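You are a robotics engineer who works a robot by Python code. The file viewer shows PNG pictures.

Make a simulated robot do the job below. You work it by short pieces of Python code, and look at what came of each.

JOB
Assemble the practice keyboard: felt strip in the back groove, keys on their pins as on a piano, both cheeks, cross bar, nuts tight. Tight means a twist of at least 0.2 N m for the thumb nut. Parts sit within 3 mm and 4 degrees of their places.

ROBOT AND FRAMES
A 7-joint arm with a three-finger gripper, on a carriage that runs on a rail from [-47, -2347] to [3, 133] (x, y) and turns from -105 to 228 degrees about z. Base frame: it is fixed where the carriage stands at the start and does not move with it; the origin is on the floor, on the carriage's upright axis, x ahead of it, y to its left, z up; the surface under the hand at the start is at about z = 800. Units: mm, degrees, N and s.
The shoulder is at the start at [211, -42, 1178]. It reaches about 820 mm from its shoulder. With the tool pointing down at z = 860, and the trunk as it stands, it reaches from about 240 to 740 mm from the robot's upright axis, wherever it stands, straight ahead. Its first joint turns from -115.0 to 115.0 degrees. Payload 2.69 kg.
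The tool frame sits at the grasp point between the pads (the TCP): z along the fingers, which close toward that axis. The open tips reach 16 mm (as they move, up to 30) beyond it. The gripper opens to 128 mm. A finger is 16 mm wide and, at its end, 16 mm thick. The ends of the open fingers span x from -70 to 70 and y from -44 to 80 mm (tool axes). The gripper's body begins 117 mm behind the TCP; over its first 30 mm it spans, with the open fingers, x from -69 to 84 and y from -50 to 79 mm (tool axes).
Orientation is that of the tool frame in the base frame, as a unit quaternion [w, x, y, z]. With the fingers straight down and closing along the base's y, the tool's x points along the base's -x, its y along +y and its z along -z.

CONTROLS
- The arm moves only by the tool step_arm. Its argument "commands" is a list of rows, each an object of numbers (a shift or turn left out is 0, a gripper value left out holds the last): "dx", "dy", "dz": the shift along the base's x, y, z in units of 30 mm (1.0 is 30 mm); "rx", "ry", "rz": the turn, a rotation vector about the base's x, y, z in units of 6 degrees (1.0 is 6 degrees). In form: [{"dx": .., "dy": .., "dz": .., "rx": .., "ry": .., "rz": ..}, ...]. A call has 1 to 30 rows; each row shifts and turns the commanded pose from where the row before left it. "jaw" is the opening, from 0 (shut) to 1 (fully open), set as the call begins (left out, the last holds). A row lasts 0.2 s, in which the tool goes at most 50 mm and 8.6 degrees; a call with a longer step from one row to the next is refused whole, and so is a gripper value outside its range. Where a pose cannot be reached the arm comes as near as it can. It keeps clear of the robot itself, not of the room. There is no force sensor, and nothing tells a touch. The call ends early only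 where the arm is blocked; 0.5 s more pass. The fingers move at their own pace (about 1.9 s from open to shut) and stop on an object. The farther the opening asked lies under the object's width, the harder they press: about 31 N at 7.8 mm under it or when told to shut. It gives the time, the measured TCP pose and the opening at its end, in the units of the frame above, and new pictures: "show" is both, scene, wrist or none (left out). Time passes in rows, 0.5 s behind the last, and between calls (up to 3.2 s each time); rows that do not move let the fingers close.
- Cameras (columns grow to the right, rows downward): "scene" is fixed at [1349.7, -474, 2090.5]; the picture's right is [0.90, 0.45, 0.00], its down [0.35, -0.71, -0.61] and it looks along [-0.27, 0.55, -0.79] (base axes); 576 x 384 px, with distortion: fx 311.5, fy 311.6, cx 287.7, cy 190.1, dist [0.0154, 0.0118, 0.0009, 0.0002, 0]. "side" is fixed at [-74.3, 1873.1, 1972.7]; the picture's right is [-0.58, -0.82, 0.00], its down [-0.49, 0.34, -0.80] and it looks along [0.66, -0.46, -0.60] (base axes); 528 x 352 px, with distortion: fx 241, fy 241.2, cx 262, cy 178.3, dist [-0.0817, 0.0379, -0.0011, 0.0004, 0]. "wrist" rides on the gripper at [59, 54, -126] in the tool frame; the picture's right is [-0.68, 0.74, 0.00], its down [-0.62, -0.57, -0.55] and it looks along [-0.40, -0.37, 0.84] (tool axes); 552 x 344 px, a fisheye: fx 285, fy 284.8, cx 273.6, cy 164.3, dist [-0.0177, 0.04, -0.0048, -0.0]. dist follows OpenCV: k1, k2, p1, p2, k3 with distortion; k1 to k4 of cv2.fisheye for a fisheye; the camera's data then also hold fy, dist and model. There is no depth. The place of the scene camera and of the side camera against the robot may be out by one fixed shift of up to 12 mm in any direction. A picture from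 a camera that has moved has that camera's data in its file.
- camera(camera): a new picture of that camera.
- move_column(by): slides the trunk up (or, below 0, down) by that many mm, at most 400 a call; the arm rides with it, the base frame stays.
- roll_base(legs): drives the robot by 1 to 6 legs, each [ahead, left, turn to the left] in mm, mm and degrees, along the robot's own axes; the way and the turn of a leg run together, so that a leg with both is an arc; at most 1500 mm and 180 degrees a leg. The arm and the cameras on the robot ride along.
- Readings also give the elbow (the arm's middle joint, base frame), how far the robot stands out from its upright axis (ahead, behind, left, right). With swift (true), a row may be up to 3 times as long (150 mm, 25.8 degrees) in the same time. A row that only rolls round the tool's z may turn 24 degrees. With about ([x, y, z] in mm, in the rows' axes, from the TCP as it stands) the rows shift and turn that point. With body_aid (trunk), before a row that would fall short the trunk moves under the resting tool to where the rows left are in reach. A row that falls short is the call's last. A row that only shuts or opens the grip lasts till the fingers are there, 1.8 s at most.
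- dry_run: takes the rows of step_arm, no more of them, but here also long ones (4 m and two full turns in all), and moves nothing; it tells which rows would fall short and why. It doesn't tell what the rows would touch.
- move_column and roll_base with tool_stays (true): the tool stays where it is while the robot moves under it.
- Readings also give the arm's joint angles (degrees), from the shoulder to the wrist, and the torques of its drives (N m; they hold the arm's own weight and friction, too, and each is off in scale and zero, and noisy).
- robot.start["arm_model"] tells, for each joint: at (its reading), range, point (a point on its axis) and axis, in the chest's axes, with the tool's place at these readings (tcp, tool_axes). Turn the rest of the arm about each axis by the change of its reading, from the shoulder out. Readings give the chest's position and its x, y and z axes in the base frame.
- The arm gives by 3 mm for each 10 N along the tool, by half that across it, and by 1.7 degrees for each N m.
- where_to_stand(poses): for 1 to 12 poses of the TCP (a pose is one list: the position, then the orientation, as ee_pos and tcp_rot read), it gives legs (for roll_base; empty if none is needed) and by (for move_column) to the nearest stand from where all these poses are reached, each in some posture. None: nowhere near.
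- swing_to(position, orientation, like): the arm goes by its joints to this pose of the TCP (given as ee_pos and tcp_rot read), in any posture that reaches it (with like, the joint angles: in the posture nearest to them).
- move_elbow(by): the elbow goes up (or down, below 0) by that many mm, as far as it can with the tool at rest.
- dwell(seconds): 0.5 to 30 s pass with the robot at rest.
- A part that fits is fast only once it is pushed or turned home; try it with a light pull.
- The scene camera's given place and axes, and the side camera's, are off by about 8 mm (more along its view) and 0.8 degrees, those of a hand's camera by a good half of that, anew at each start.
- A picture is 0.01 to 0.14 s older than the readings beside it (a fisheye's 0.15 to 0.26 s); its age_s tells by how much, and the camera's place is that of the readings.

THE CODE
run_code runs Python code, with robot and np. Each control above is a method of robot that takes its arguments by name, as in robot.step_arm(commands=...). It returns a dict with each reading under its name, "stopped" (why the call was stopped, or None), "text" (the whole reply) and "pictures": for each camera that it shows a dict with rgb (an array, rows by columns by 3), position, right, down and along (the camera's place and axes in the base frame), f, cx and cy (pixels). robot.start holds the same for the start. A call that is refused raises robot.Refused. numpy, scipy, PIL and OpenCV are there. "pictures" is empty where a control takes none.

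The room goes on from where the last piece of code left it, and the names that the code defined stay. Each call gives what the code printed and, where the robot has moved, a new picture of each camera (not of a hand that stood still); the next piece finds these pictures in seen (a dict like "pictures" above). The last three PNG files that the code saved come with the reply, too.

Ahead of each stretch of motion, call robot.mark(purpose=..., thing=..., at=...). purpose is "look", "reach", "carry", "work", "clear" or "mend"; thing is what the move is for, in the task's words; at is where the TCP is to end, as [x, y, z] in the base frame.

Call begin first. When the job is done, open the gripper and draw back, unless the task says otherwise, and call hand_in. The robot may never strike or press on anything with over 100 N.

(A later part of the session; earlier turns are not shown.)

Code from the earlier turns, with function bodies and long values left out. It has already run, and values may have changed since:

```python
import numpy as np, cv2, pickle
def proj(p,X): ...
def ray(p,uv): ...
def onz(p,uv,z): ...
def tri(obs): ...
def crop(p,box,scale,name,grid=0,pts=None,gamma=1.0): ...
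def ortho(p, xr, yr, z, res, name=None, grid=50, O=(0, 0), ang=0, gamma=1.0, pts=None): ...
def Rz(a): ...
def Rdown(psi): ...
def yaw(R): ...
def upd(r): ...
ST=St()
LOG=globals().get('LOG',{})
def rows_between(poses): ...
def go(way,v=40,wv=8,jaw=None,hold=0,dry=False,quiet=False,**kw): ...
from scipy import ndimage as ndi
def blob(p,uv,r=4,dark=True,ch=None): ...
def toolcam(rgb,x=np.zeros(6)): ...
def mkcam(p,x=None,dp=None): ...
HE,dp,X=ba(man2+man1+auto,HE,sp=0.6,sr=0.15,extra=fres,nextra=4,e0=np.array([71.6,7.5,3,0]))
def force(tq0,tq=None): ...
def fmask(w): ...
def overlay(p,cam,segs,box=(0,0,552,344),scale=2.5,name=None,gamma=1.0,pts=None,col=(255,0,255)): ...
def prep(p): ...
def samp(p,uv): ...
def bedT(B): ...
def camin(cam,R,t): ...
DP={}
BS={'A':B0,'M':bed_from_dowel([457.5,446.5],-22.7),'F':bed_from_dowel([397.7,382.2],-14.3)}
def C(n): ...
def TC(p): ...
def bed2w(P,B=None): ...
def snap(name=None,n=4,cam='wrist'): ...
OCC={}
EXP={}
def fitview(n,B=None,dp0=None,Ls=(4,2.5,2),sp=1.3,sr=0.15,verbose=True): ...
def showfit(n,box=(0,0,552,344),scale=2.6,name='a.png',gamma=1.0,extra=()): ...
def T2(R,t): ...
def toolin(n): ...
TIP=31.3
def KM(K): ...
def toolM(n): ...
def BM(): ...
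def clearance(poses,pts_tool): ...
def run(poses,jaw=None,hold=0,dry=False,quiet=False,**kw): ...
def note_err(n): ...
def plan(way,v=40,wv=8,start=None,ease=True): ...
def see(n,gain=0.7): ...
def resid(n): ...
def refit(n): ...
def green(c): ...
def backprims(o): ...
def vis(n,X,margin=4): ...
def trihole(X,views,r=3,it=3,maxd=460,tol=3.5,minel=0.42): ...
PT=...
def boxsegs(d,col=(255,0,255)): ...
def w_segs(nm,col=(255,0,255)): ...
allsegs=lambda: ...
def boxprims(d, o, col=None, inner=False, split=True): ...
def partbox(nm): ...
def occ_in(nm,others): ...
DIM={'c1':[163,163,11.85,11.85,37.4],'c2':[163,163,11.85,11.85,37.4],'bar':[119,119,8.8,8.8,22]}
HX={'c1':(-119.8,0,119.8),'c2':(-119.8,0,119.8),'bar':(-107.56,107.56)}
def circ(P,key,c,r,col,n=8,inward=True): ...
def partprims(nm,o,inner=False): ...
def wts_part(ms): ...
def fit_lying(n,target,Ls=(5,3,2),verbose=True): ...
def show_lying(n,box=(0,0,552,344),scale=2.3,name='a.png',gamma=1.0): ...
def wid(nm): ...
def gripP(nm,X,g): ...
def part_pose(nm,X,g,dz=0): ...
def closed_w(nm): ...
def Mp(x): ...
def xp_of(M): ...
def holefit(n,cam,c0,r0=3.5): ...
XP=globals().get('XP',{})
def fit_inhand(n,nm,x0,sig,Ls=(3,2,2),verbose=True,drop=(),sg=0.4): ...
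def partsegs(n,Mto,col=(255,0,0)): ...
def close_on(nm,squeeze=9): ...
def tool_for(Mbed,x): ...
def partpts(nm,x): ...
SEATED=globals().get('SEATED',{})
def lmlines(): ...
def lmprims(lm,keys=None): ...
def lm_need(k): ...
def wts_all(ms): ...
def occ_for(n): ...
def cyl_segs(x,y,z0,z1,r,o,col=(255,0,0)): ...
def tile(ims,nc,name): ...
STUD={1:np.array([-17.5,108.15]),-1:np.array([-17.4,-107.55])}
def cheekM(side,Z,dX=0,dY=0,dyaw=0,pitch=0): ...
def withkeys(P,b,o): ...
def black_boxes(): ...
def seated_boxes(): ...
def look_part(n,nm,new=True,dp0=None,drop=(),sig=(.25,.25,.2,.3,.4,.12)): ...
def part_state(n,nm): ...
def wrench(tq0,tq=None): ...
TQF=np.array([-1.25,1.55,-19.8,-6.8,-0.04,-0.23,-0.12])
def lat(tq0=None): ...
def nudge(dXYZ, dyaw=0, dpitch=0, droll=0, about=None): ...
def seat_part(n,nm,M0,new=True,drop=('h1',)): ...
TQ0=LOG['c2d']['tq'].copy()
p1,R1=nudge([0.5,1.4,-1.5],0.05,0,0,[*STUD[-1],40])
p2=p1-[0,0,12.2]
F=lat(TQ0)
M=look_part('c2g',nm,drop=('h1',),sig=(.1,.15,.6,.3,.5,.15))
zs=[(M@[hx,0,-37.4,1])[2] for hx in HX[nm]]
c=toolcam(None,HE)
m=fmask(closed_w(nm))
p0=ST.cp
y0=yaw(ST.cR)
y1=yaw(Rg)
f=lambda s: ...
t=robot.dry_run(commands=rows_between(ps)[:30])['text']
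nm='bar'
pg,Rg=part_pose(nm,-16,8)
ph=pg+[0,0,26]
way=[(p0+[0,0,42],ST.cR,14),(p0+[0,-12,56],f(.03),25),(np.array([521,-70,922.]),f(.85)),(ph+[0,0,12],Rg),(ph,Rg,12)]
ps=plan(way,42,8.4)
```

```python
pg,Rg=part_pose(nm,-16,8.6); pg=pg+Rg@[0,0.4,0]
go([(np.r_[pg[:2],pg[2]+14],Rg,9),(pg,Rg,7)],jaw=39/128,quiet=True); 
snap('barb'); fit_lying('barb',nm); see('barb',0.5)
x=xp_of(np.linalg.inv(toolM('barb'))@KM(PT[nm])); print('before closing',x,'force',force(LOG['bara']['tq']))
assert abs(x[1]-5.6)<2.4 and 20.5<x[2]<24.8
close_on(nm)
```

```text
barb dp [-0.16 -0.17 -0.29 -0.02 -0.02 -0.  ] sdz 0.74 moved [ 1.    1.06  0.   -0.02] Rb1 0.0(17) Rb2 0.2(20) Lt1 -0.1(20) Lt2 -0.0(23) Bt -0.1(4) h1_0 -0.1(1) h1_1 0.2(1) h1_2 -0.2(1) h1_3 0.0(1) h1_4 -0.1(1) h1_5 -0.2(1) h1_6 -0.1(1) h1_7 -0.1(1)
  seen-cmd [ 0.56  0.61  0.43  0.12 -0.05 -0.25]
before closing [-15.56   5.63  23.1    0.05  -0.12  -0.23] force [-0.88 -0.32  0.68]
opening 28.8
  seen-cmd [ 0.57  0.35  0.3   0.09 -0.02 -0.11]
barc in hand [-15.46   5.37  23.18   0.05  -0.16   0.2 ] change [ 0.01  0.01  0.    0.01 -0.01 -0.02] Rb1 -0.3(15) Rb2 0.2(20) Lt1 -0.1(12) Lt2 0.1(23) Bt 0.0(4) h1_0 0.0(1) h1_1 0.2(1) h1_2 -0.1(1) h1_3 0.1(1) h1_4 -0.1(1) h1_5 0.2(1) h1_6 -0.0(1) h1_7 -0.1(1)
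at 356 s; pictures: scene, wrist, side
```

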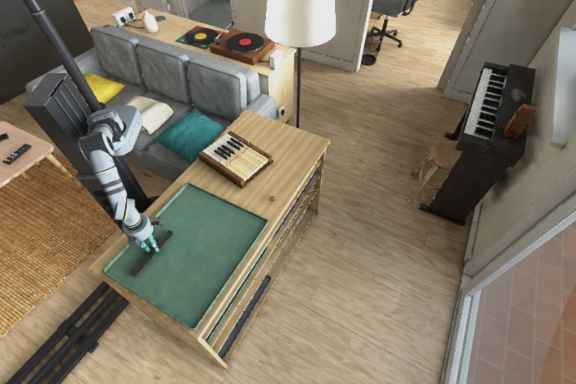

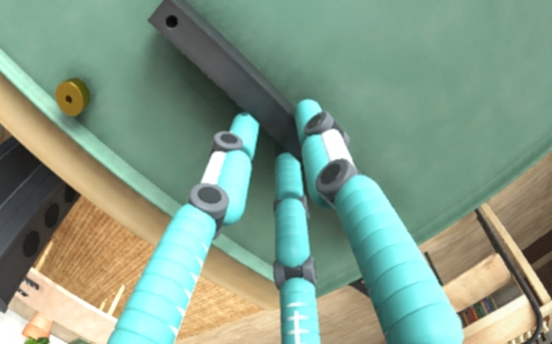

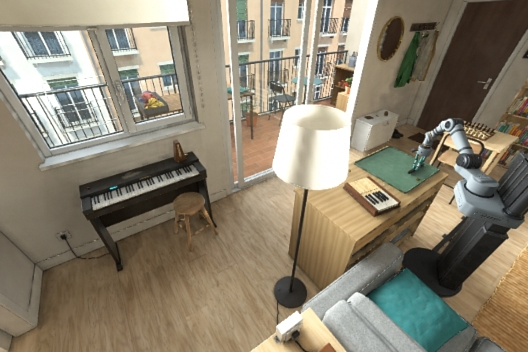

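```python
x0=XP[nm].copy(); x0[1]=(ST.w/2+8)/4-0.05; x0[5]=-0.08
XP[nm]=fit_inhand('barc',nm,x0,[1,.08,.8,.2,.2,.06],drop=('Rb1',))
src='''
def barM(Z,dX=0,dY=0,dyaw=0):
    d=STUD[1]-STUD[-1]; c=(STUD[1]+STUD[-1])/2
    return T2(Rz(np.degrees(np.arctan2(d[1],d[0]))+dyaw),[c[0]+dX,c[1]+dY,Z+22.])
'''
open('lib45.py','w').write(src); exec(src)
ph,Rh=tool_for(barM(79.5),XP[nm]); p0=ST.cp; y0=yaw(ST.cR); y1=yaw(Rh); f=lambda s:Rdown(y0+(y1-y0)*s)
way=[(p0+[0,0,24],ST.cR,14),(p0+[0,70,62],f(.1)),(np.array([522,150,947.]),f(.7)),(np.r_[ph[:2]+[-8,-45],947],Rh),(np.r_[ph[:2],ph[2]+5],Rh,25),(ph,Rh,6)]
ps=plan(way,40,8.4); cl=clearance(ps,partpts(nm,XP[nm])); print(len(ps),cl,ph); t=robot.dry_run(commands=rows_between(ps)[:30])['text']; print(t)
assert 'every row' in t and cl[0]>4
robot.mark(purpose='carry',thing='cross bar',at=(ph-[0,0,42]).tolist())
run(ps,hold=1); look_part('bard',nm,drop=('Rb1',),sig=(.25,.1,.2,.2,.25,.06)); see('bard',0.65); resid('bard')
o=camin(C('bard'),*bedT(BS['F']))['position']
showfit('bard',(0,0,552,344),2.4,'hover.png',extra=partsegs('bard',toolin('bard'))+cyl_segs(*STUD[-1],37,72,3,o,(0,255,0))+cyl_segs(*STUD[1],37,72,3,o,(0,255,0)))
```

```text
barc in hand [-15.36   5.57  23.39   0.08  -0.32  -0.03] change [ 0.11  0.02  0.21  0.03 -0.16  0.05] Rb2 0.0(20) Lt1 0.2(12) Lt2 -0.0(23) Bt -0.0(4) h1_0 0.1(1) h1_1 0.3(1) h1_2 0.1(1) h1_3 0.2(1) h1_4 -0.2(1) h1_5 0.0(1) h1_6 -0.2(1) h1_7 -0.3(1)
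22 (np.float64(6.0), 20.75, -1) [544.29 469.17 939.13]
every row is in reach
t 360.8 p [542.7, 468.8, 940.3] yaw 77.82 z-axis [0.09 0.07] w 28.8 stop None
   q [1.9, -8.0, 44.6, 87.3, -14.9, 56.0, 122.4] tq [-1.26, 1.7, -16.76, -5.64, -0.13, -0.29, -0.09] base [-1.8, 124.3, 28.7] chest z 1169.6
   reading-cmd [-1.59 -0.37  1.17] [-0.23  0.06  0.13]
bard in hand [-15.3    5.58  23.43   0.13  -0.33  -0.03] change [ 0.06  0.02  0.03  0.05 -0.   -0.  ] Rb2 0.2(20) Lt1 -0.1(12) Lt2 0.0(24) Bt 0.1(4) h1_0 -0.0(1) h1_1 -0.0(1) h1_2 -0.2(1) h1_3 0.1(1) h1_4 -0.1(1) h1_5 0.1(1) h1_6 -0.2(1) h1_7 -0.3(1)
bard dp [ 0.43  0.12  0.21  0.28 -0.21  0.39] sd [0.33 0.15 0.23] n 390 mad 0.09
   bar  | dX -1.04 dY -0.82 Z 80.77 | dX 0.19 dY -0.24 Z 80.85 | yaw 90.41 pitch 0.02 roll -0.21
  seen-cmd [-0.83 -0.44  1.32 -0.07 -0.25  0.32]
bard sw2 0.36(4) sw3 0.30(2) sw6 0.15(4) st4 0.00(4) st11 0.10(3) sa0 -0.21(11) sa1 -0.11(13) sa2 -0.01(21) sa3 0.09(21) sb3 -0.12(4) sa4 0.19(12) sa5 0.09(20) sb5 -0.01(15) sa6 0.09(16) sb6 -0.01(20) sa7 0.09(14) sb7 -0.01(21) sa8 0.10(14) sb8 -0.01(21) sa9 0.10(13) sb9 -0.01(21) sa10 0.10(13) sb10 0.10(11) sa11 0.10(14) sb11 -0.00(20) cN0 -0.20(8) cN1 -0.10(36) fr12 0.44(2) bk8 -0.03(2) bk9 -0.03(2) bk10 0.08(2) bk11 -0.07(2) bk12 -0.12(4)
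at 361 s; pictures: scene, wrist, side, hover.png
```

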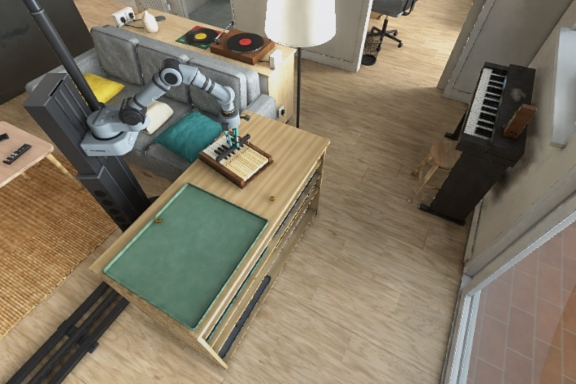

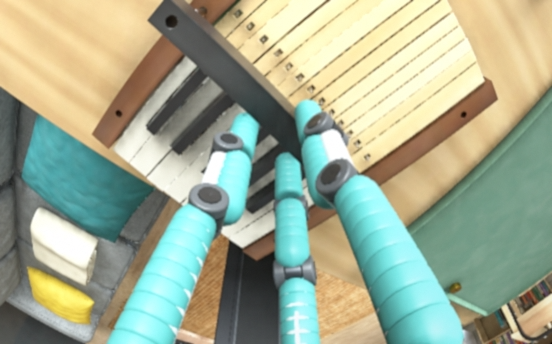

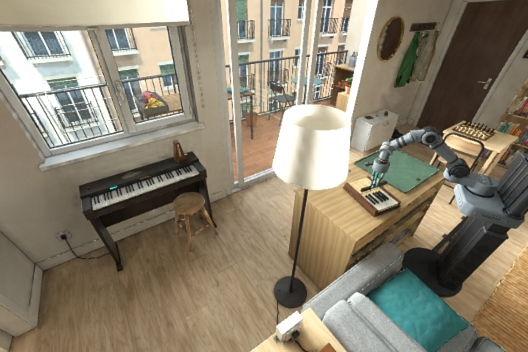

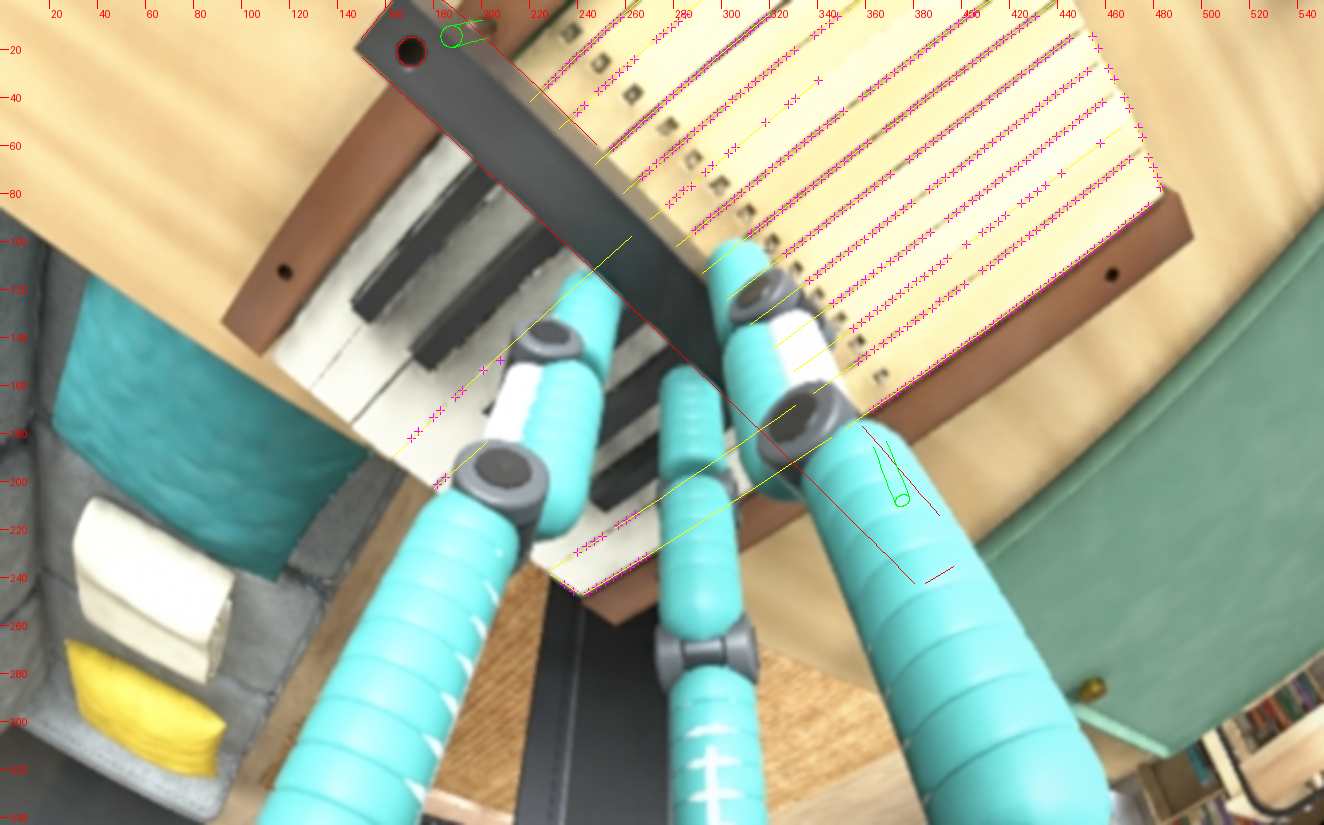

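```python
cam=camin(C('bard'),*bedT(BS['F']))
for X in ((STUD[1][0]-119.8,STUD[1][1],37.5),(STUD[-1][0]+119.8,STUD[-1][1],37.5)):
    c_,r_,s_=holefit('bard',cam,X,3.3); print(np.round(c_-X,2),round(r_,2),round(s_,2))
for n in ('c2d','c2e'):
    X=(STUD[1][0]+119.8,STUD[1][1],37.5); c_,r_,s_=holefit(n,camin(C(n),*bedT(BS['F'])),X,3.3); print(n,np.round(c_-X,2),round(r_,2),round(s_,2))
overlay(LOG['bard'],cam,cyl_segs(*STUD[1],37,72,3,o,(0,255,0))+cyl_segs(*STUD[1],37,37.5,3.37,o,(255,0,0)),(160,0,230,45),16,'a.png',gamma=.7)
```

```text
[ 1.46 -0.1   0.  ] 3.1 0.1
[0.27 0.97 0.  ] 2.99 0.09
c2d [ 0.82 -0.33  0.  ] 2.86 0.15
c2e [ 0.84 -0.32  0.  ] 2.99 0.11
at 361 s; pictures: a.png
```

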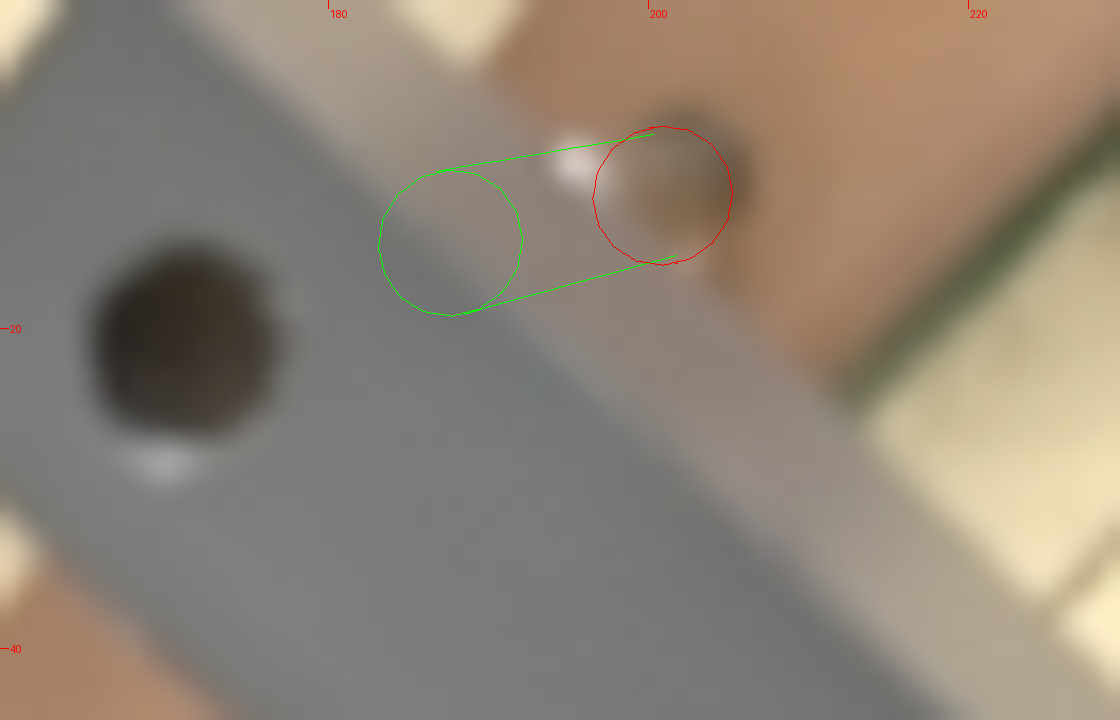

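```python
TQ0=LOG['bard']['tq'].copy(); TQ0[[0,1,4,5,6]]=(TQ0[[0,1,4,5,6]]+TQF[[0,1,4,5,6]])/2
x=LOG['bard']['xp']; XP[nm]=x.copy(); kw=dict(dX=0.55,dY=0.15,dyaw=-0.13)
p1,R1=tool_for(barM(77,**kw),x); p2,_=tool_for(barM(73.5,**kw),x); p3,_=tool_for(barM(62,**kw),x)
go([(p1,R1,2),(p2,R1,2.4),(p3,R1,2.6)],wv=0.5,hold=1,quiet=True); F=lat(TQ0)
M=look_part('bare',nm,drop=('Rb1',),sig=(.25,.1,.4,.2,.4,.06)); note_err('bare')
```

```text
force [ 0.19  0.17 -0.26] bed [ 0.15  0.21 -0.26] dq7 0.01
bare in hand [-15.29   5.58  23.44   0.18  -0.31  -0.04] change [ 0.01 -0.01  0.02  0.04  0.02 -0.01] Rb2 0.1(20) Lt1 -0.1(14) Lt2 -0.0(24) Bt 0.1(4) h1_0 -0.2(1) h1_1 -0.2(1) h1_2 -0.2(1) h1_3 0.1(1) h1_4 -0.2(1) h1_5 -0.0(1) h1_6 -0.3(1) h1_7 -0.1(1)
bare dp [ 0.67  0.46 -1.07  0.16 -0.31  0.08] sd [0.31 0.11 0.2 ] n 403 mad 0.1
   bar  | dX 0.05 dY -0.53 Z 60.33 | dX 0.10 dY 0.05 Z 59.96 | yaw 90.09 pitch -0.10 roll -0.23
  seen-cmd [-0.79 -0.31 -1.84  0.02 -0.28  0.14]
at 363 s; pictures: scene, wrist, side
```

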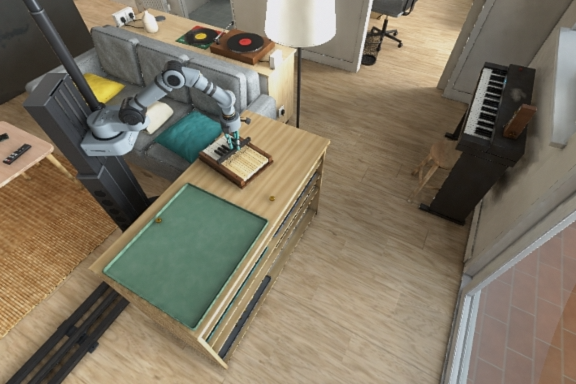

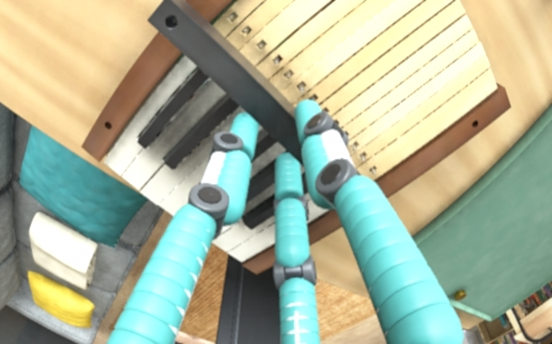

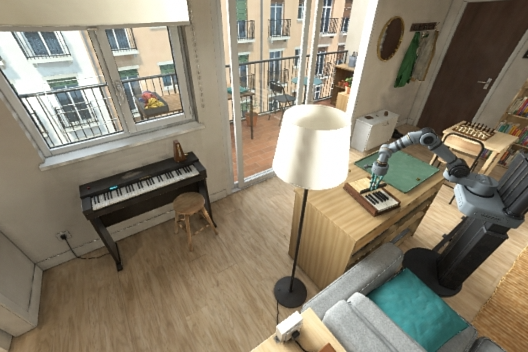

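```python
p1,R1=nudge([0.2,0.2,-4]); p2=p1-[0,0,18.3]
go([(p1,R1,3),(p2+[0,0,4],R1,4.2),(p2,R1,2.5)],wv=.4,hold=1,quiet=True); F=lat(TQ0)
M=look_part('barf',nm,drop=('Rb1','h1'),sig=(.1,.1,.8,.2,.5,.06)); note_err('barf')
o=camin(C('barf'),*bedT(BS['F']))['position']
showfit('barf',(100,0,300,130),6,'hover.png',extra=partsegs('barf',toolin('barf'))+cyl_segs(*STUD[1],60,72,3,o,(0,255,0)))
```

```text
force [-0.21 -0.12  0.42] bed [-0.18 -0.17  0.42] dq7 0.01
barf in hand [-15.34   5.53  22.85   0.14  -0.55  -0.04] change [-0.04 -0.05 -0.57  0.01 -0.22 -0.01] Rb2 0.0(20) Lt1 0.0(13) Lt2 0.0(21) Bt 0.1(4)
barf dp [ 0.54 -0.99  0.11  0.14 -0.39  0.01] sd [0.25 0.07 0.17] n 433 mad 0.1
   bar  | dX 0.33 dY 0.07 Z 39.05 | dX 0.47 dY 0.65 Z 39.73 | yaw 90.12 pitch 0.18 roll -0.32
  seen-cmd [-0.56  0.21 -0.91 -0.03 -0.33  0.16]
at 365 s; pictures: scene, wrist, side, hover.png
```

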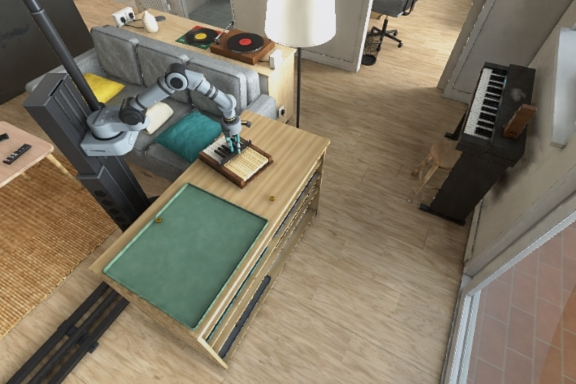

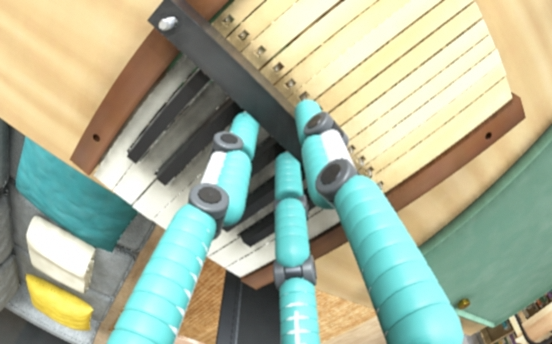

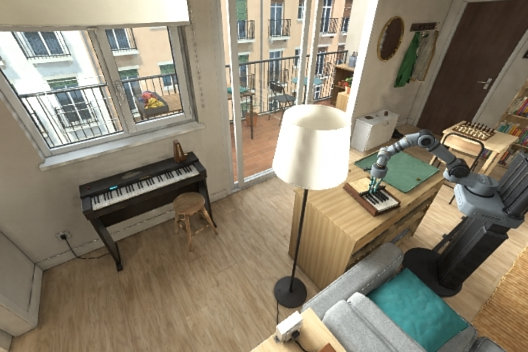

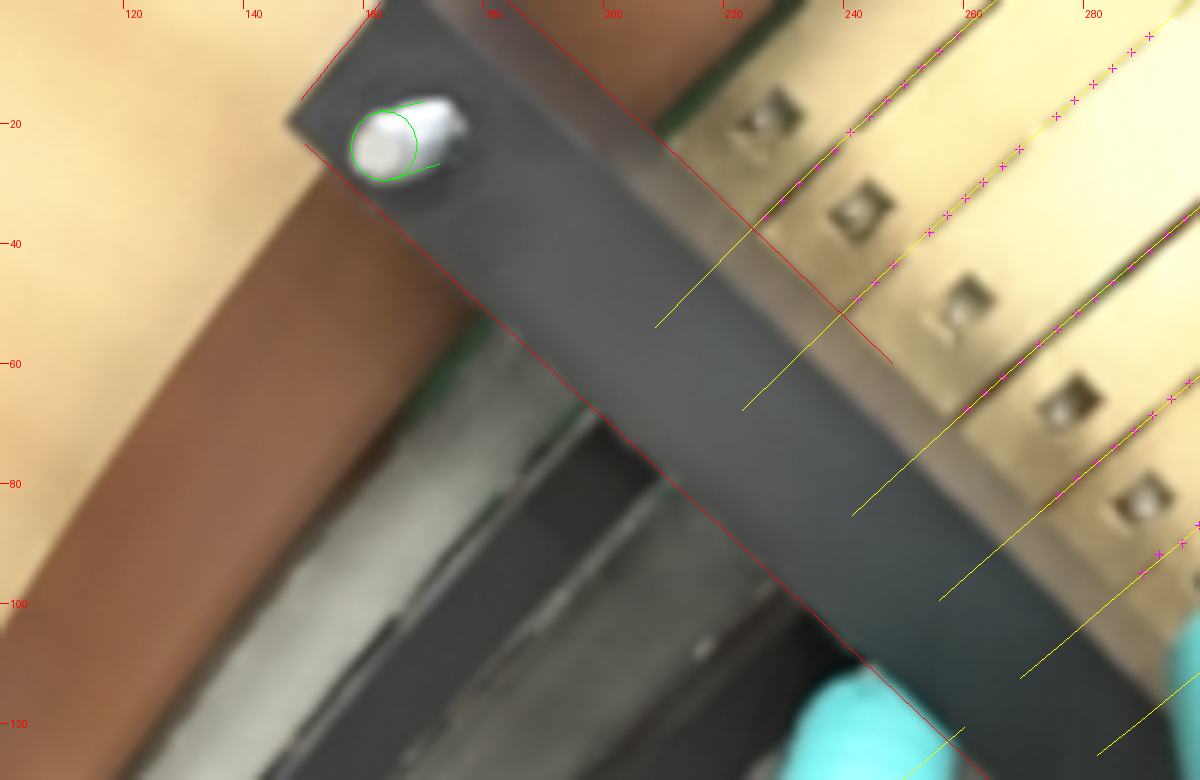

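```python
go([(ST.cp-[0,0,1.6],ST.cR)],v=2,quiet=True); F=lat(TQ0); snap('barg')
robot.mark(purpose='clear',thing='cross bar',at=(ST.p+[0,0,20]).tolist())
upd(robot.step_arm(commands=[dict(dx=0.)],jaw=40/128)); print(ST.w)
seat_part('barh',nm,barM(37.4),drop=('h0','h1'))
WV=[n for n in LOG if LOG[n]['model']=='fisheye']
ims=[]
for n,X in (('c1a',(440,-35,815)),('c1b',(440,-35,815)),('bara',(440,-35,815)),('barb',(440,-35,815)),('k12a',(840,322,806)),('k12b',(840,322,806)),('k10a',(840,322,806)),('c2g',(840,322,806))):
    u=proj(C(n),X).round().astype(int); ims.append(crop(LOG[n],(u[0]-32,u[1]-32,u[0]+32,u[1]+32),5,None,grid=10,gamma=.8))
tile(ims,4,'a.png')
```

```text
force [ 0.29  0.42 -3.89] bed [ 0.19  0.48 -3.89] dq7 -0.01
39.5
  seat bar [ 0.14 -0.21  0.77 -0.05 -0.25 -0.04] sd [0.94 0.5 ] Rb1 -0.1(18) Rb2 0.1(20) Lt1 0.0(17) Lt2 0.2(21) Bt -0.0(4)
at 366 s; pictures: scene, wrist, side, seat.png, a.png
```

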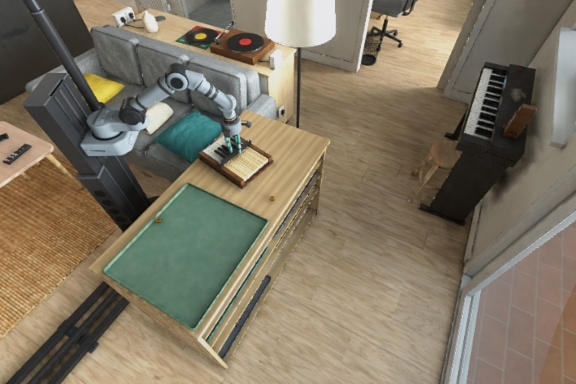

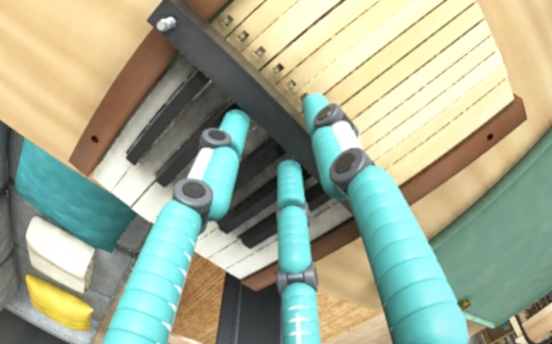

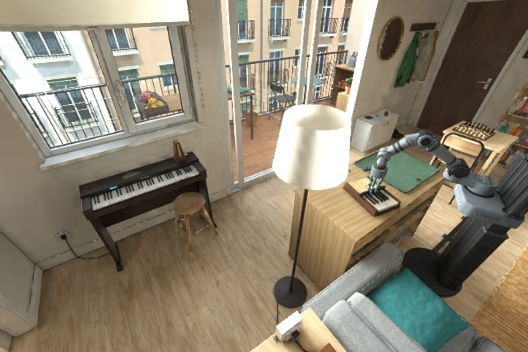

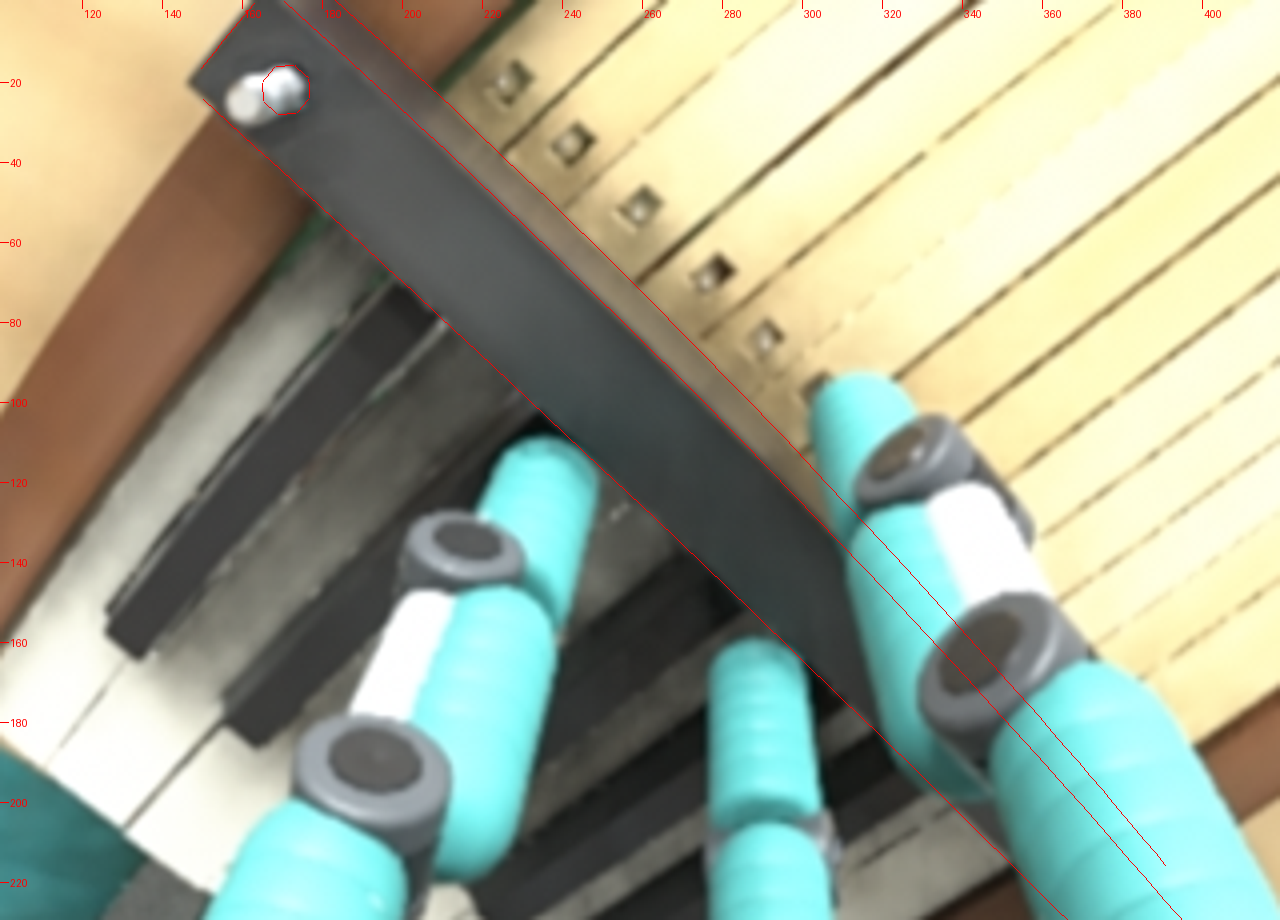

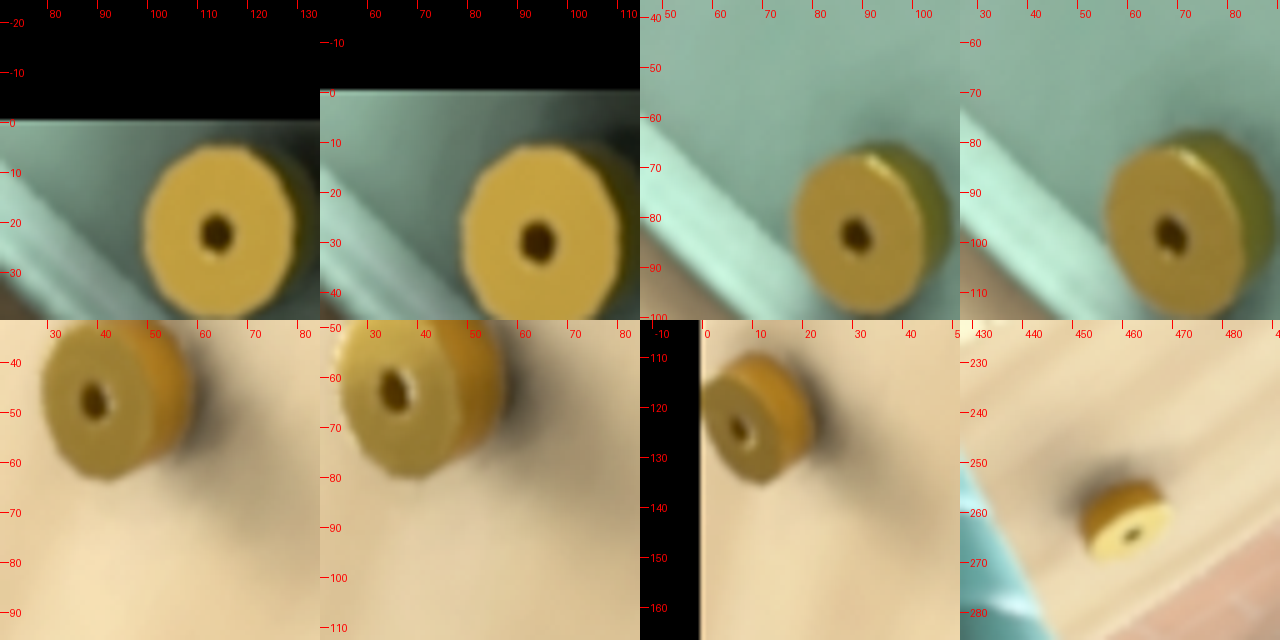

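```python
NUT={}
def tri_from(obs0,views,**kw):
    X,e=tri([(C(n),blob(LOG[n],uv,4)) for n,uv in obs0]); return trihole(X,views,tol=2.5,**kw)
r1=tri_from([('c1a',(114,22)),('bara',(89,84))],WV,minel=0.4); print(r1)
r2=tri_from([('k12a',(39,48)),('c2g',(462,264))],WV,minel=0.4); print(r2)
NUT['n1']=r1[0]; NUT['n2']=r2[0]
ims=[]
for n,k_ in (('c1a','n1'),('c1b','n1'),('bara','n1'),('barb','n1'),('k12a','n2'),('k12b','n2'),('k12s','n2'),('c2g','n2')):
    X=NUT[k_]; ims.append(ortho(C(n),(-22,22),(-22,22),X[2],7,None,grid=10,O=X[:2]))
tile(ims,4,'a.png')
```

```text
(array([439.75, -52.15, 821.52]), ['f0', 'f1', 'k1a', 'k4a', 'e_way', 'k10a', 'c1a', 'c1b', 'c1c', 'bara'], array([0.5, 0.7, 0.5, 0.4, 0.9, 1.2, 1.3, 0.6, 1. , 1.2]))
(array([854.79, 313.5 , 813.21]), ['f5', 'f7', 'f9', 'k7d', 'k7e', 'k7f', 'k7g', 'k7h', 'k7i', 'm0', 'm1', 'm2', 'm3', 'k2d', 'k2e', 'k11a', 'k9g', 'k10a', 'k10d', 'k10e', 'k10f', 'k10g', 'k12a', 'k12a2', 'k12d', 'k12e', 'k12f', 'k12g', 'c2e', 'c2f', 'c2g', 'c2h'], array([1.1, 1.4, 1. , 0.4, 0.4, 0.1, 0.4, 0.6, 0.5, 0.4, 0.2, 0.4, 0.1, 0.1, 0.1, 0.9, 0.2, 0.1, 0. , 0.1, 0.2, 0.2, 1. , 1.3, 0.3, 0.2, 0.3, 0.4, 0.4, 0.1,
       0.4, 0.3]))
at 366 s; pictures: a.png
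```

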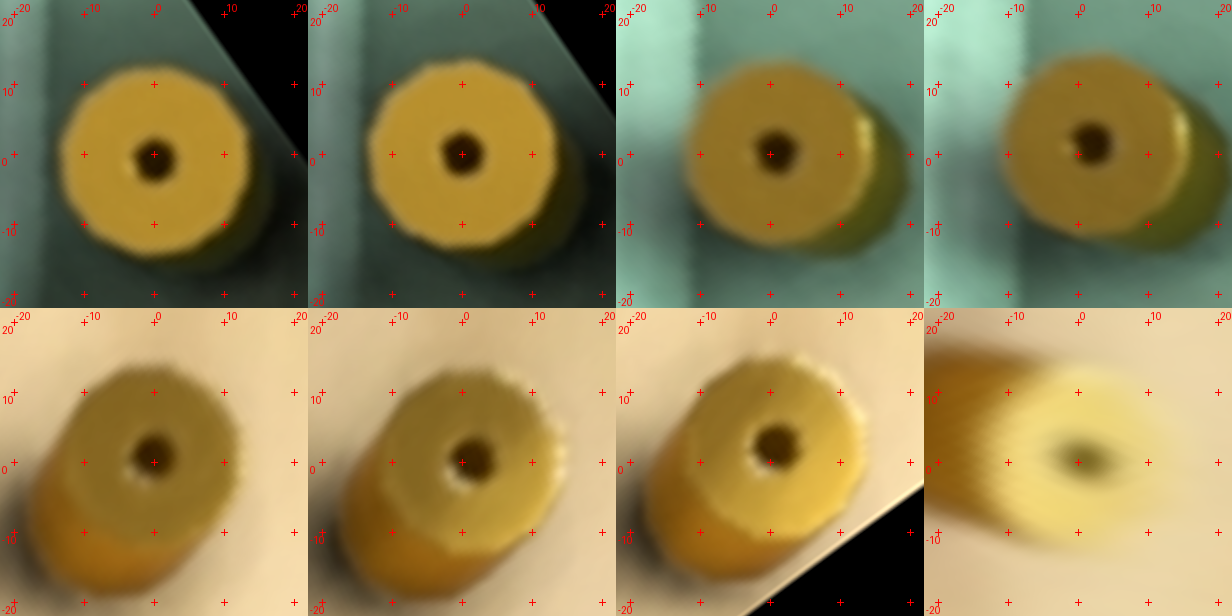

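```python
NH=14.5; NR=13.15
pg=np.r_[NUT['n1'][:2],NUT['n1'][2]+TIP-10.5]; Rg=Rdown(209); ph=pg+[0,0,28]
p0=ST.cp; y0=yaw(ST.cR); f=lambda s:Rdown(y0+(209-y0)*s)
way=[(p0+[0,0,20],ST.cR,12),(p0+[-3,-30,38],f(.06),30),(np.array([505,290,936.]),f(.36)),(np.array([450,20,905.]),f(.9)),(ph+[0,0,10],Rg),(ph,Rg,12)]
ps=plan(way,42,8.4); t=robot.dry_run(commands=rows_between(ps)[:30])['text']; print(len(ps),t,p0); assert 'every row' in t
robot.mark(purpose='reach',thing='thumb nut',at=pg.tolist())
run(ps,hold=1); snap('n1a'); DP['n1a']=np.zeros(6)
def find_nut(n,X,z=None):
    c=C(n); X=np.array(X,float); X[2]=X[2] if z is None else z
    X=onz(c,blob(LOG[n],proj(c,X),5),X[2]); X=onz(c,blob(LOG[n],proj(c,X),5),X[2]); h,r,s=holefit(n,c,X,3.0); print(n,'hole',h,'r %.2f sd %.2f'%(r,s)); return h
h=find_nut('n1a',NUT['n1']); note_err('n1a')
ortho(C('n1a'),(-45,45),(-45,45),h[2],9,'a.png',grid=10,O=h[:2],pts=[(25*np.cos(np.radians(209-a)),25*np.sin(np.radians(209-a))) for a in (90,210,330)])
```

```text
21 every row is in reach [545.08 469.3  897.76]
t 370.7 p [440.3, -53.4, 871.3] yaw 208.96 z-axis [0.33 0.09] w 39.5 stop None
   q [72.9, -24.4, 38.4, 129.6, -2.8, 13.7, -52.8] tq [-0.72, 1.79, -12.92, -3.08, -0.14, -0.11, -0.17] base [-1.8, 124.3, 28.7] chest z 1168.5
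   reading-cmd [ 0.55 -1.25  0.98] [ 0.09 -0.33 -0.04]
n1a hole [439.99 -51.44 821.52] r 3.04 sd 0.12
  seen-cmd [ 0.95  0.39  1.7  -0.01 -0.38 -0.04]
at 371 s; pictures: scene, wrist, side, a.png
```

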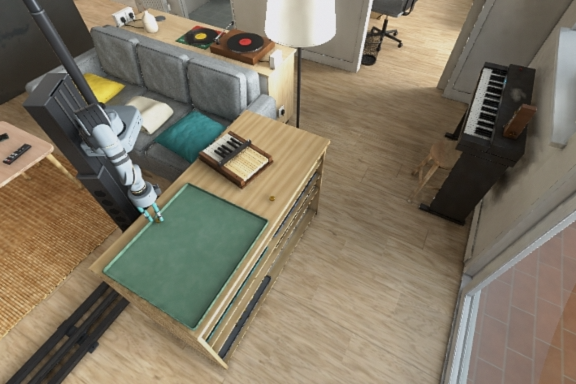

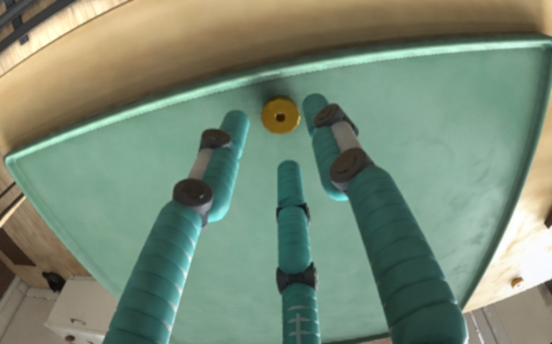

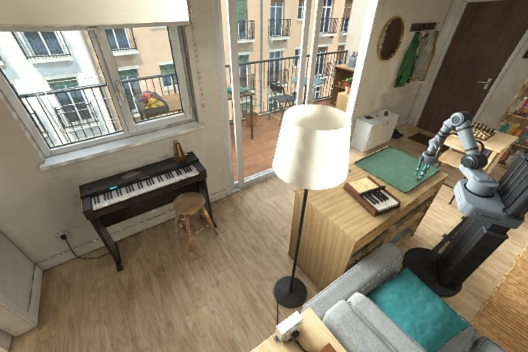

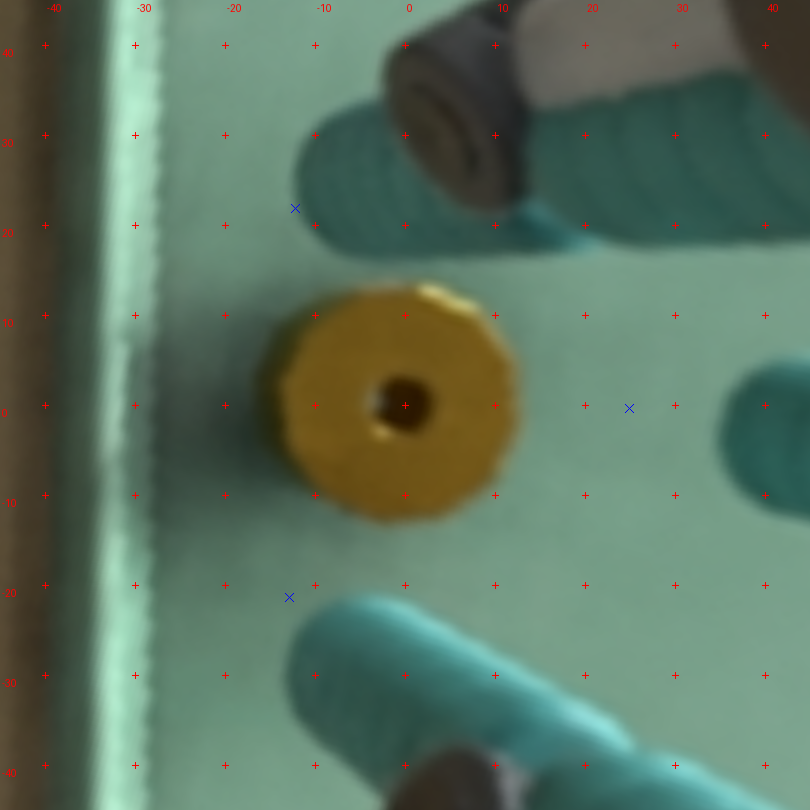

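```python
src='''
NH=14.5; NR=13.15
def outline(n,cam,c0,r0=13.15,w=2.0,arcs=None,usemask=True,mode='yellow'):
    p=prep(LOG[n]); c=np.array(c0,float); r=r0
    for it in range(3):
        a=np.arange(72)*np.pi/36; rr=np.arange(r-w,r+w,.05); U=np.c_[np.cos(a),np.sin(a),0*a]
        uv=proj(cam,c+U[:,None,:]*rr[None,:,None]); I=samp(p,uv); I=ndi.gaussian_filter1d(I,3,axis=1); g=np.linalg.norm(np.gradient(I,axis=1),axis=-1)
        e=rr[g.argmax(1)]; mid=uv[:,len(rr)//2].round().astype(int); ok=(g.max(1)>0.35)&(g.argmax(1)>0)&(g.argmax(1)<len(rr)-1)
        if usemask: ok&=~p['mask'][np.clip(mid[:,1],0,343),np.clip(mid[:,0],0,551)]
        A=np.c_[U[:,:2],np.ones(72)]; wt=ok*1.
        for j in range(5):
            s=np.linalg.lstsq(A*wt[:,None],e*wt,rcond=None)[0]; wt=ok/np.sqrt(1+((e-A@s)/.25)**2)
        c[:2]+=s[:2]; r=s[2]; w=max(w*.7,1.0)
    return c,r,np.median(np.abs(e-A@s)[ok]),ok.sum()
'''
open('lib46.py','w').write(src); exec(src)
o_=outline('n1a',C('n1a'),h); print(o_); NUT['n1']=o_[0]; see('n1a',0.7)
pg=np.r_[NUT['n1'][:2],NUT['n1'][2]+TIP-10.5]
go([(np.r_[pg[:2],pg[2]+15],Rg,9),(pg,Rg,6)],jaw=36/128,quiet=True); snap('n1b'); DP['n1b']=np.zeros(6)
h=find_nut('n1b',NUT['n1']); o_=outline('n1b',C('n1b'),h); M=np.linalg.inv(toolM('n1b')); xt=(M@np.r_[o_[0],1])[:3]; print(o_,'in tool',xt,'force',force(LOG['n1a']['tq']))
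assert np.hypot(*xt[:2])<3 and 18.5<xt[2]<23
upd(robot.step_arm(commands=[dict(dx=0.)],jaw=16/128)); print('opening',ST.w); snap('n1c'); DP['n1c']=np.zeros(6)
toolortho_=ortho(TC(LOG['n1c']),(-25,25),(-25,25),xt[2],16,'a.png',grid=10)
```

```text
(array([439.32, -51.74, 821.52]), np.float64(12.91273036513237), np.float64(0.17513576207955683), np.int64(72))
  seen-cmd [ 0.95  0.39  1.7  -0.01 -0.38 -0.04]
n1b hole [437.27 -52.05 821.52] r 3.18 sd 0.07
(array([436.96, -52.28, 821.52]), np.float64(12.776255283965074), np.float64(0.22703817995963682), np.int64(65)) in tool [ 0.35  0.41 18.51] force [ 0.08  0.5  -1.13]
opening 26.0
at 373 s; pictures: scene, wrist, side, a.png
```

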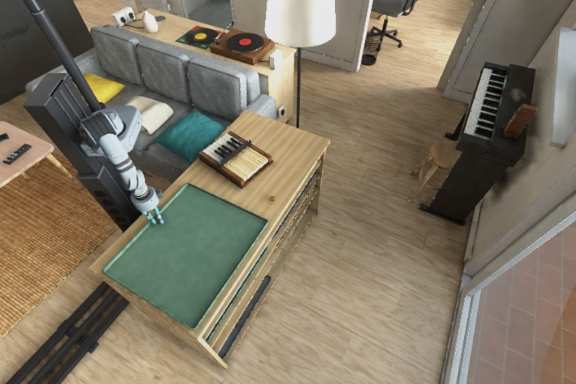

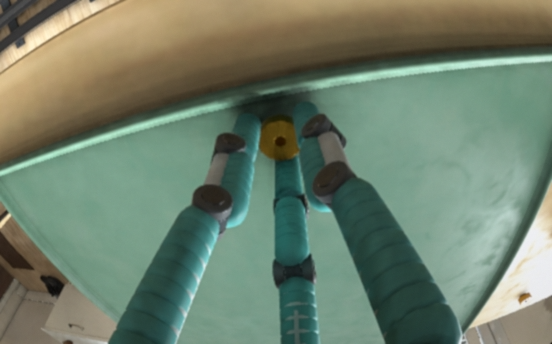

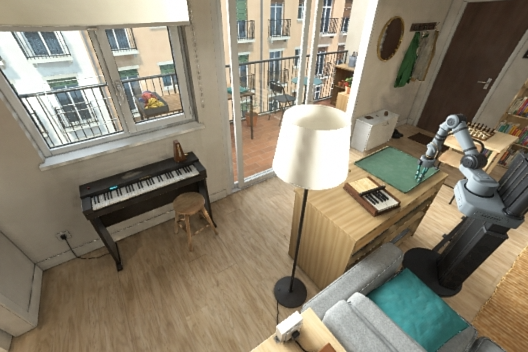

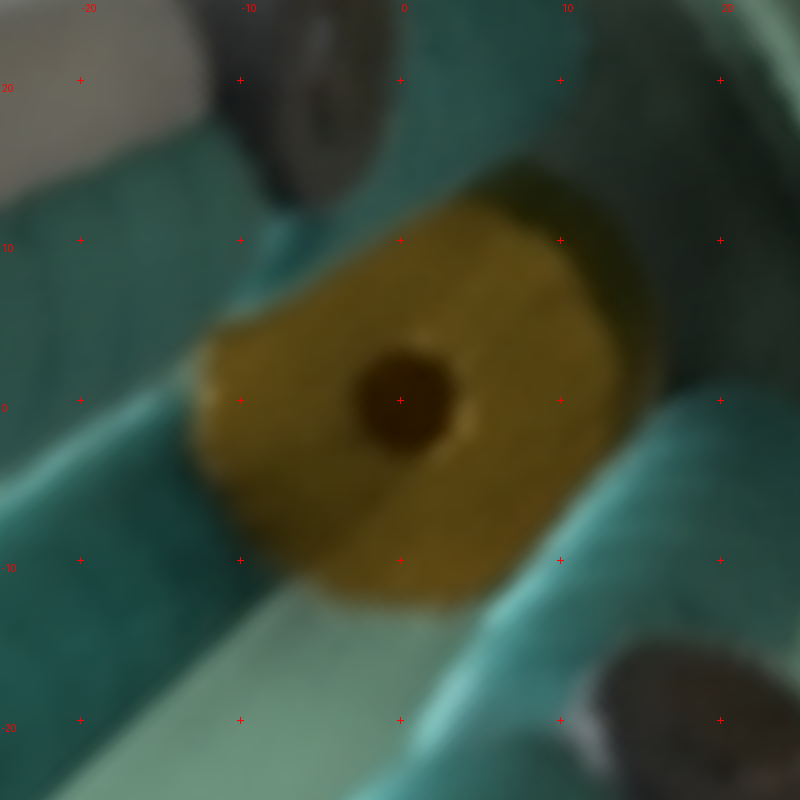

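```python
NB=33.5
def over(side,Z,d=(0,0)): return bed2w(np.r_[STUD[side]+np.array(d),Z+NB])
ph=over(1,107); Rh=Rdown(348); p0=ST.cp; y0=yaw(ST.cR); f=lambda s:Rdown(y0+(348-y0)*s)
way=[(p0+[0,0,22],ST.cR,14),(p0+[12,60,62],f(.12)),(np.array([500,240,948.]),f(.55)),(ph+[-8,-35,2],f(.97)),(ph,Rh,22)]
ps=plan(way,42,8.4); t=robot.dry_run(commands=rows_between(ps)[:30])['text']; print(len(ps),t,ph); assert 'every row' in t
robot.mark(purpose='carry',thing='thumb nut',at=over(1,72).tolist())
run(ps,hold=1); n='n1d'; snap(n)
src='''
def seatprims(o):
    P={}
    for nm,M in SEATED.items():
        R,t=M[:3,:3],M[:3,3]
        for k,(A,B,kind,arg) in boxprims(DIM[nm],R.T@(o-t)).items():
            if k[1]=='t' and (nm=='bar' or k[0] in 'FB' or abs((R@np.array(A)+t)[1])>110): P[nm+k]=(R@np.array(A)+t,R@np.array(B)+t,kind,arg)
    return P
def withall(P,b,o):
    Q=withkeys(P,b,o)
    for k in ('plB','plN','plX','plF','studN'): Q.pop(k,None)
    Q.update(seatprims(o)); return Q
def seated_boxes():
    out=black_boxes()+[(np.eye(3),np.zeros(3),(-181,-93,13),(139,93,30))]
    for nm,M in SEATED.items(): d=DIM[nm]; out.append((M[:3,:3],M[:3,3],(-d[0]+.5,-d[2]+.5,-d[4]),(d[1]-.5,d[3]-.5,-0.5)))
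    return out
def look_nut(n,zb=None,new=True,held=True,dp0=None,extra=()):
    if new: snap(n)
    EXP[n]=withall; d=np.zeros(6) if dp0 is None else dp0; zb=NB if zb is None else zb
    for Ls in ((4,2.5,2),(2,2)):
        c=mkcam(LOG[n],None,d); M=np.linalg.inv(BM())@T2(c['RT'],c['T'])
        OCC[n]=seated_boxes()+([(M[:3,:3],M[:3,3],(-14,-14,zb-15.5),(14,14,zb+1))] if held else [])+list(extra)
        d=fitview(n,dp0=d,Ls=Ls,verbose=(len(Ls)==2))
    M=toolin(n); h=(M@[0,0,zb,1])[:3]; s=1 if h[1]>0 else -1
    print('   nut underside dX %.2f dY %.2f Z %.2f'%(*(h[:2]-STUD[s]),h[2]),'tilt',np.degrees(M[:2,2]).round(2)); return h
'''
open('lib47.py','w').write(src); exec(src)
look_nut(n,new=False); note_err(n); resid(n); o=camin(C(n),*bedT(BS['F']))['position']
showfit(n,(0,0,552,344),2.4,'hover.png')
u=proj(camin(C(n),*bedT(BS['F'])),[*STUD[1],66]).round().astype(int)
overlay(LOG[n],camin(C(n),*bedT(BS['F'])),cyl_segs(*STUD[1],59.4,72,3,o,(0,255,0)),(u[0]-30,u[1]-25,u[0]+30,u[1]+55),11,'a.png')
```

```text
22 every row is in reach [569.45 558.48 954.66]
t 377.8 p [567.7, 555.7, 950.3] yaw 347.94 z-axis [0.37 0.19] w 26.0 stop None
   q [6.0, -20.2, 61.6, 47.7, -24.2, 83.5, -149.0] tq [-0.81, 0.98, -18.69, -6.33, -0.03, -0.24, -0.09] base [-1.8, 124.3, 28.7] chest z 1168.5
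   reading-cmd [-1.75 -2.78 -4.36] [ 0.19 -0.37 -0.06]
n1d dp [-2.34  0.08 -1.22 -0.13 -0.52  0.02] sd [0.14 0.19 0.25] n 268 mad 0.12
   nut underside dX -1.19 dY -1.35 Z 103.04 tilt [0.81 0.3 ]
  seen-cmd [-1.96 -1.13 -3.96  0.12 -0.86 -0.16]
n1d sw2 0.01(7) sw3 0.11(6) sw4 -0.09(6) sw5 -0.10(7) sw6 -0.10(7) st4 0.00(19) st11 -0.20(20) sa0 0.20(18) sb0 0.25(2) sa1 0.20(18) sa2 0.00(14) sa3 0.05(10) sa4 0.10(5) sa5 0.00(4) sa6 -0.20(1) cN0 -0.30(25) fr7 0.40(4) fr9 0.40(4) fr12 0.10(3) c1Rt0 0.00(18) c1Rt1 0.10(15) c2Lt2 -0.80(21) c2Bt 0.20(3) barLt1 -0.17(22) barLt2 -0.02(8) barBt -1.00(1)
at 378 s; pictures: scene, wrist, side, hover.png, a.png
```

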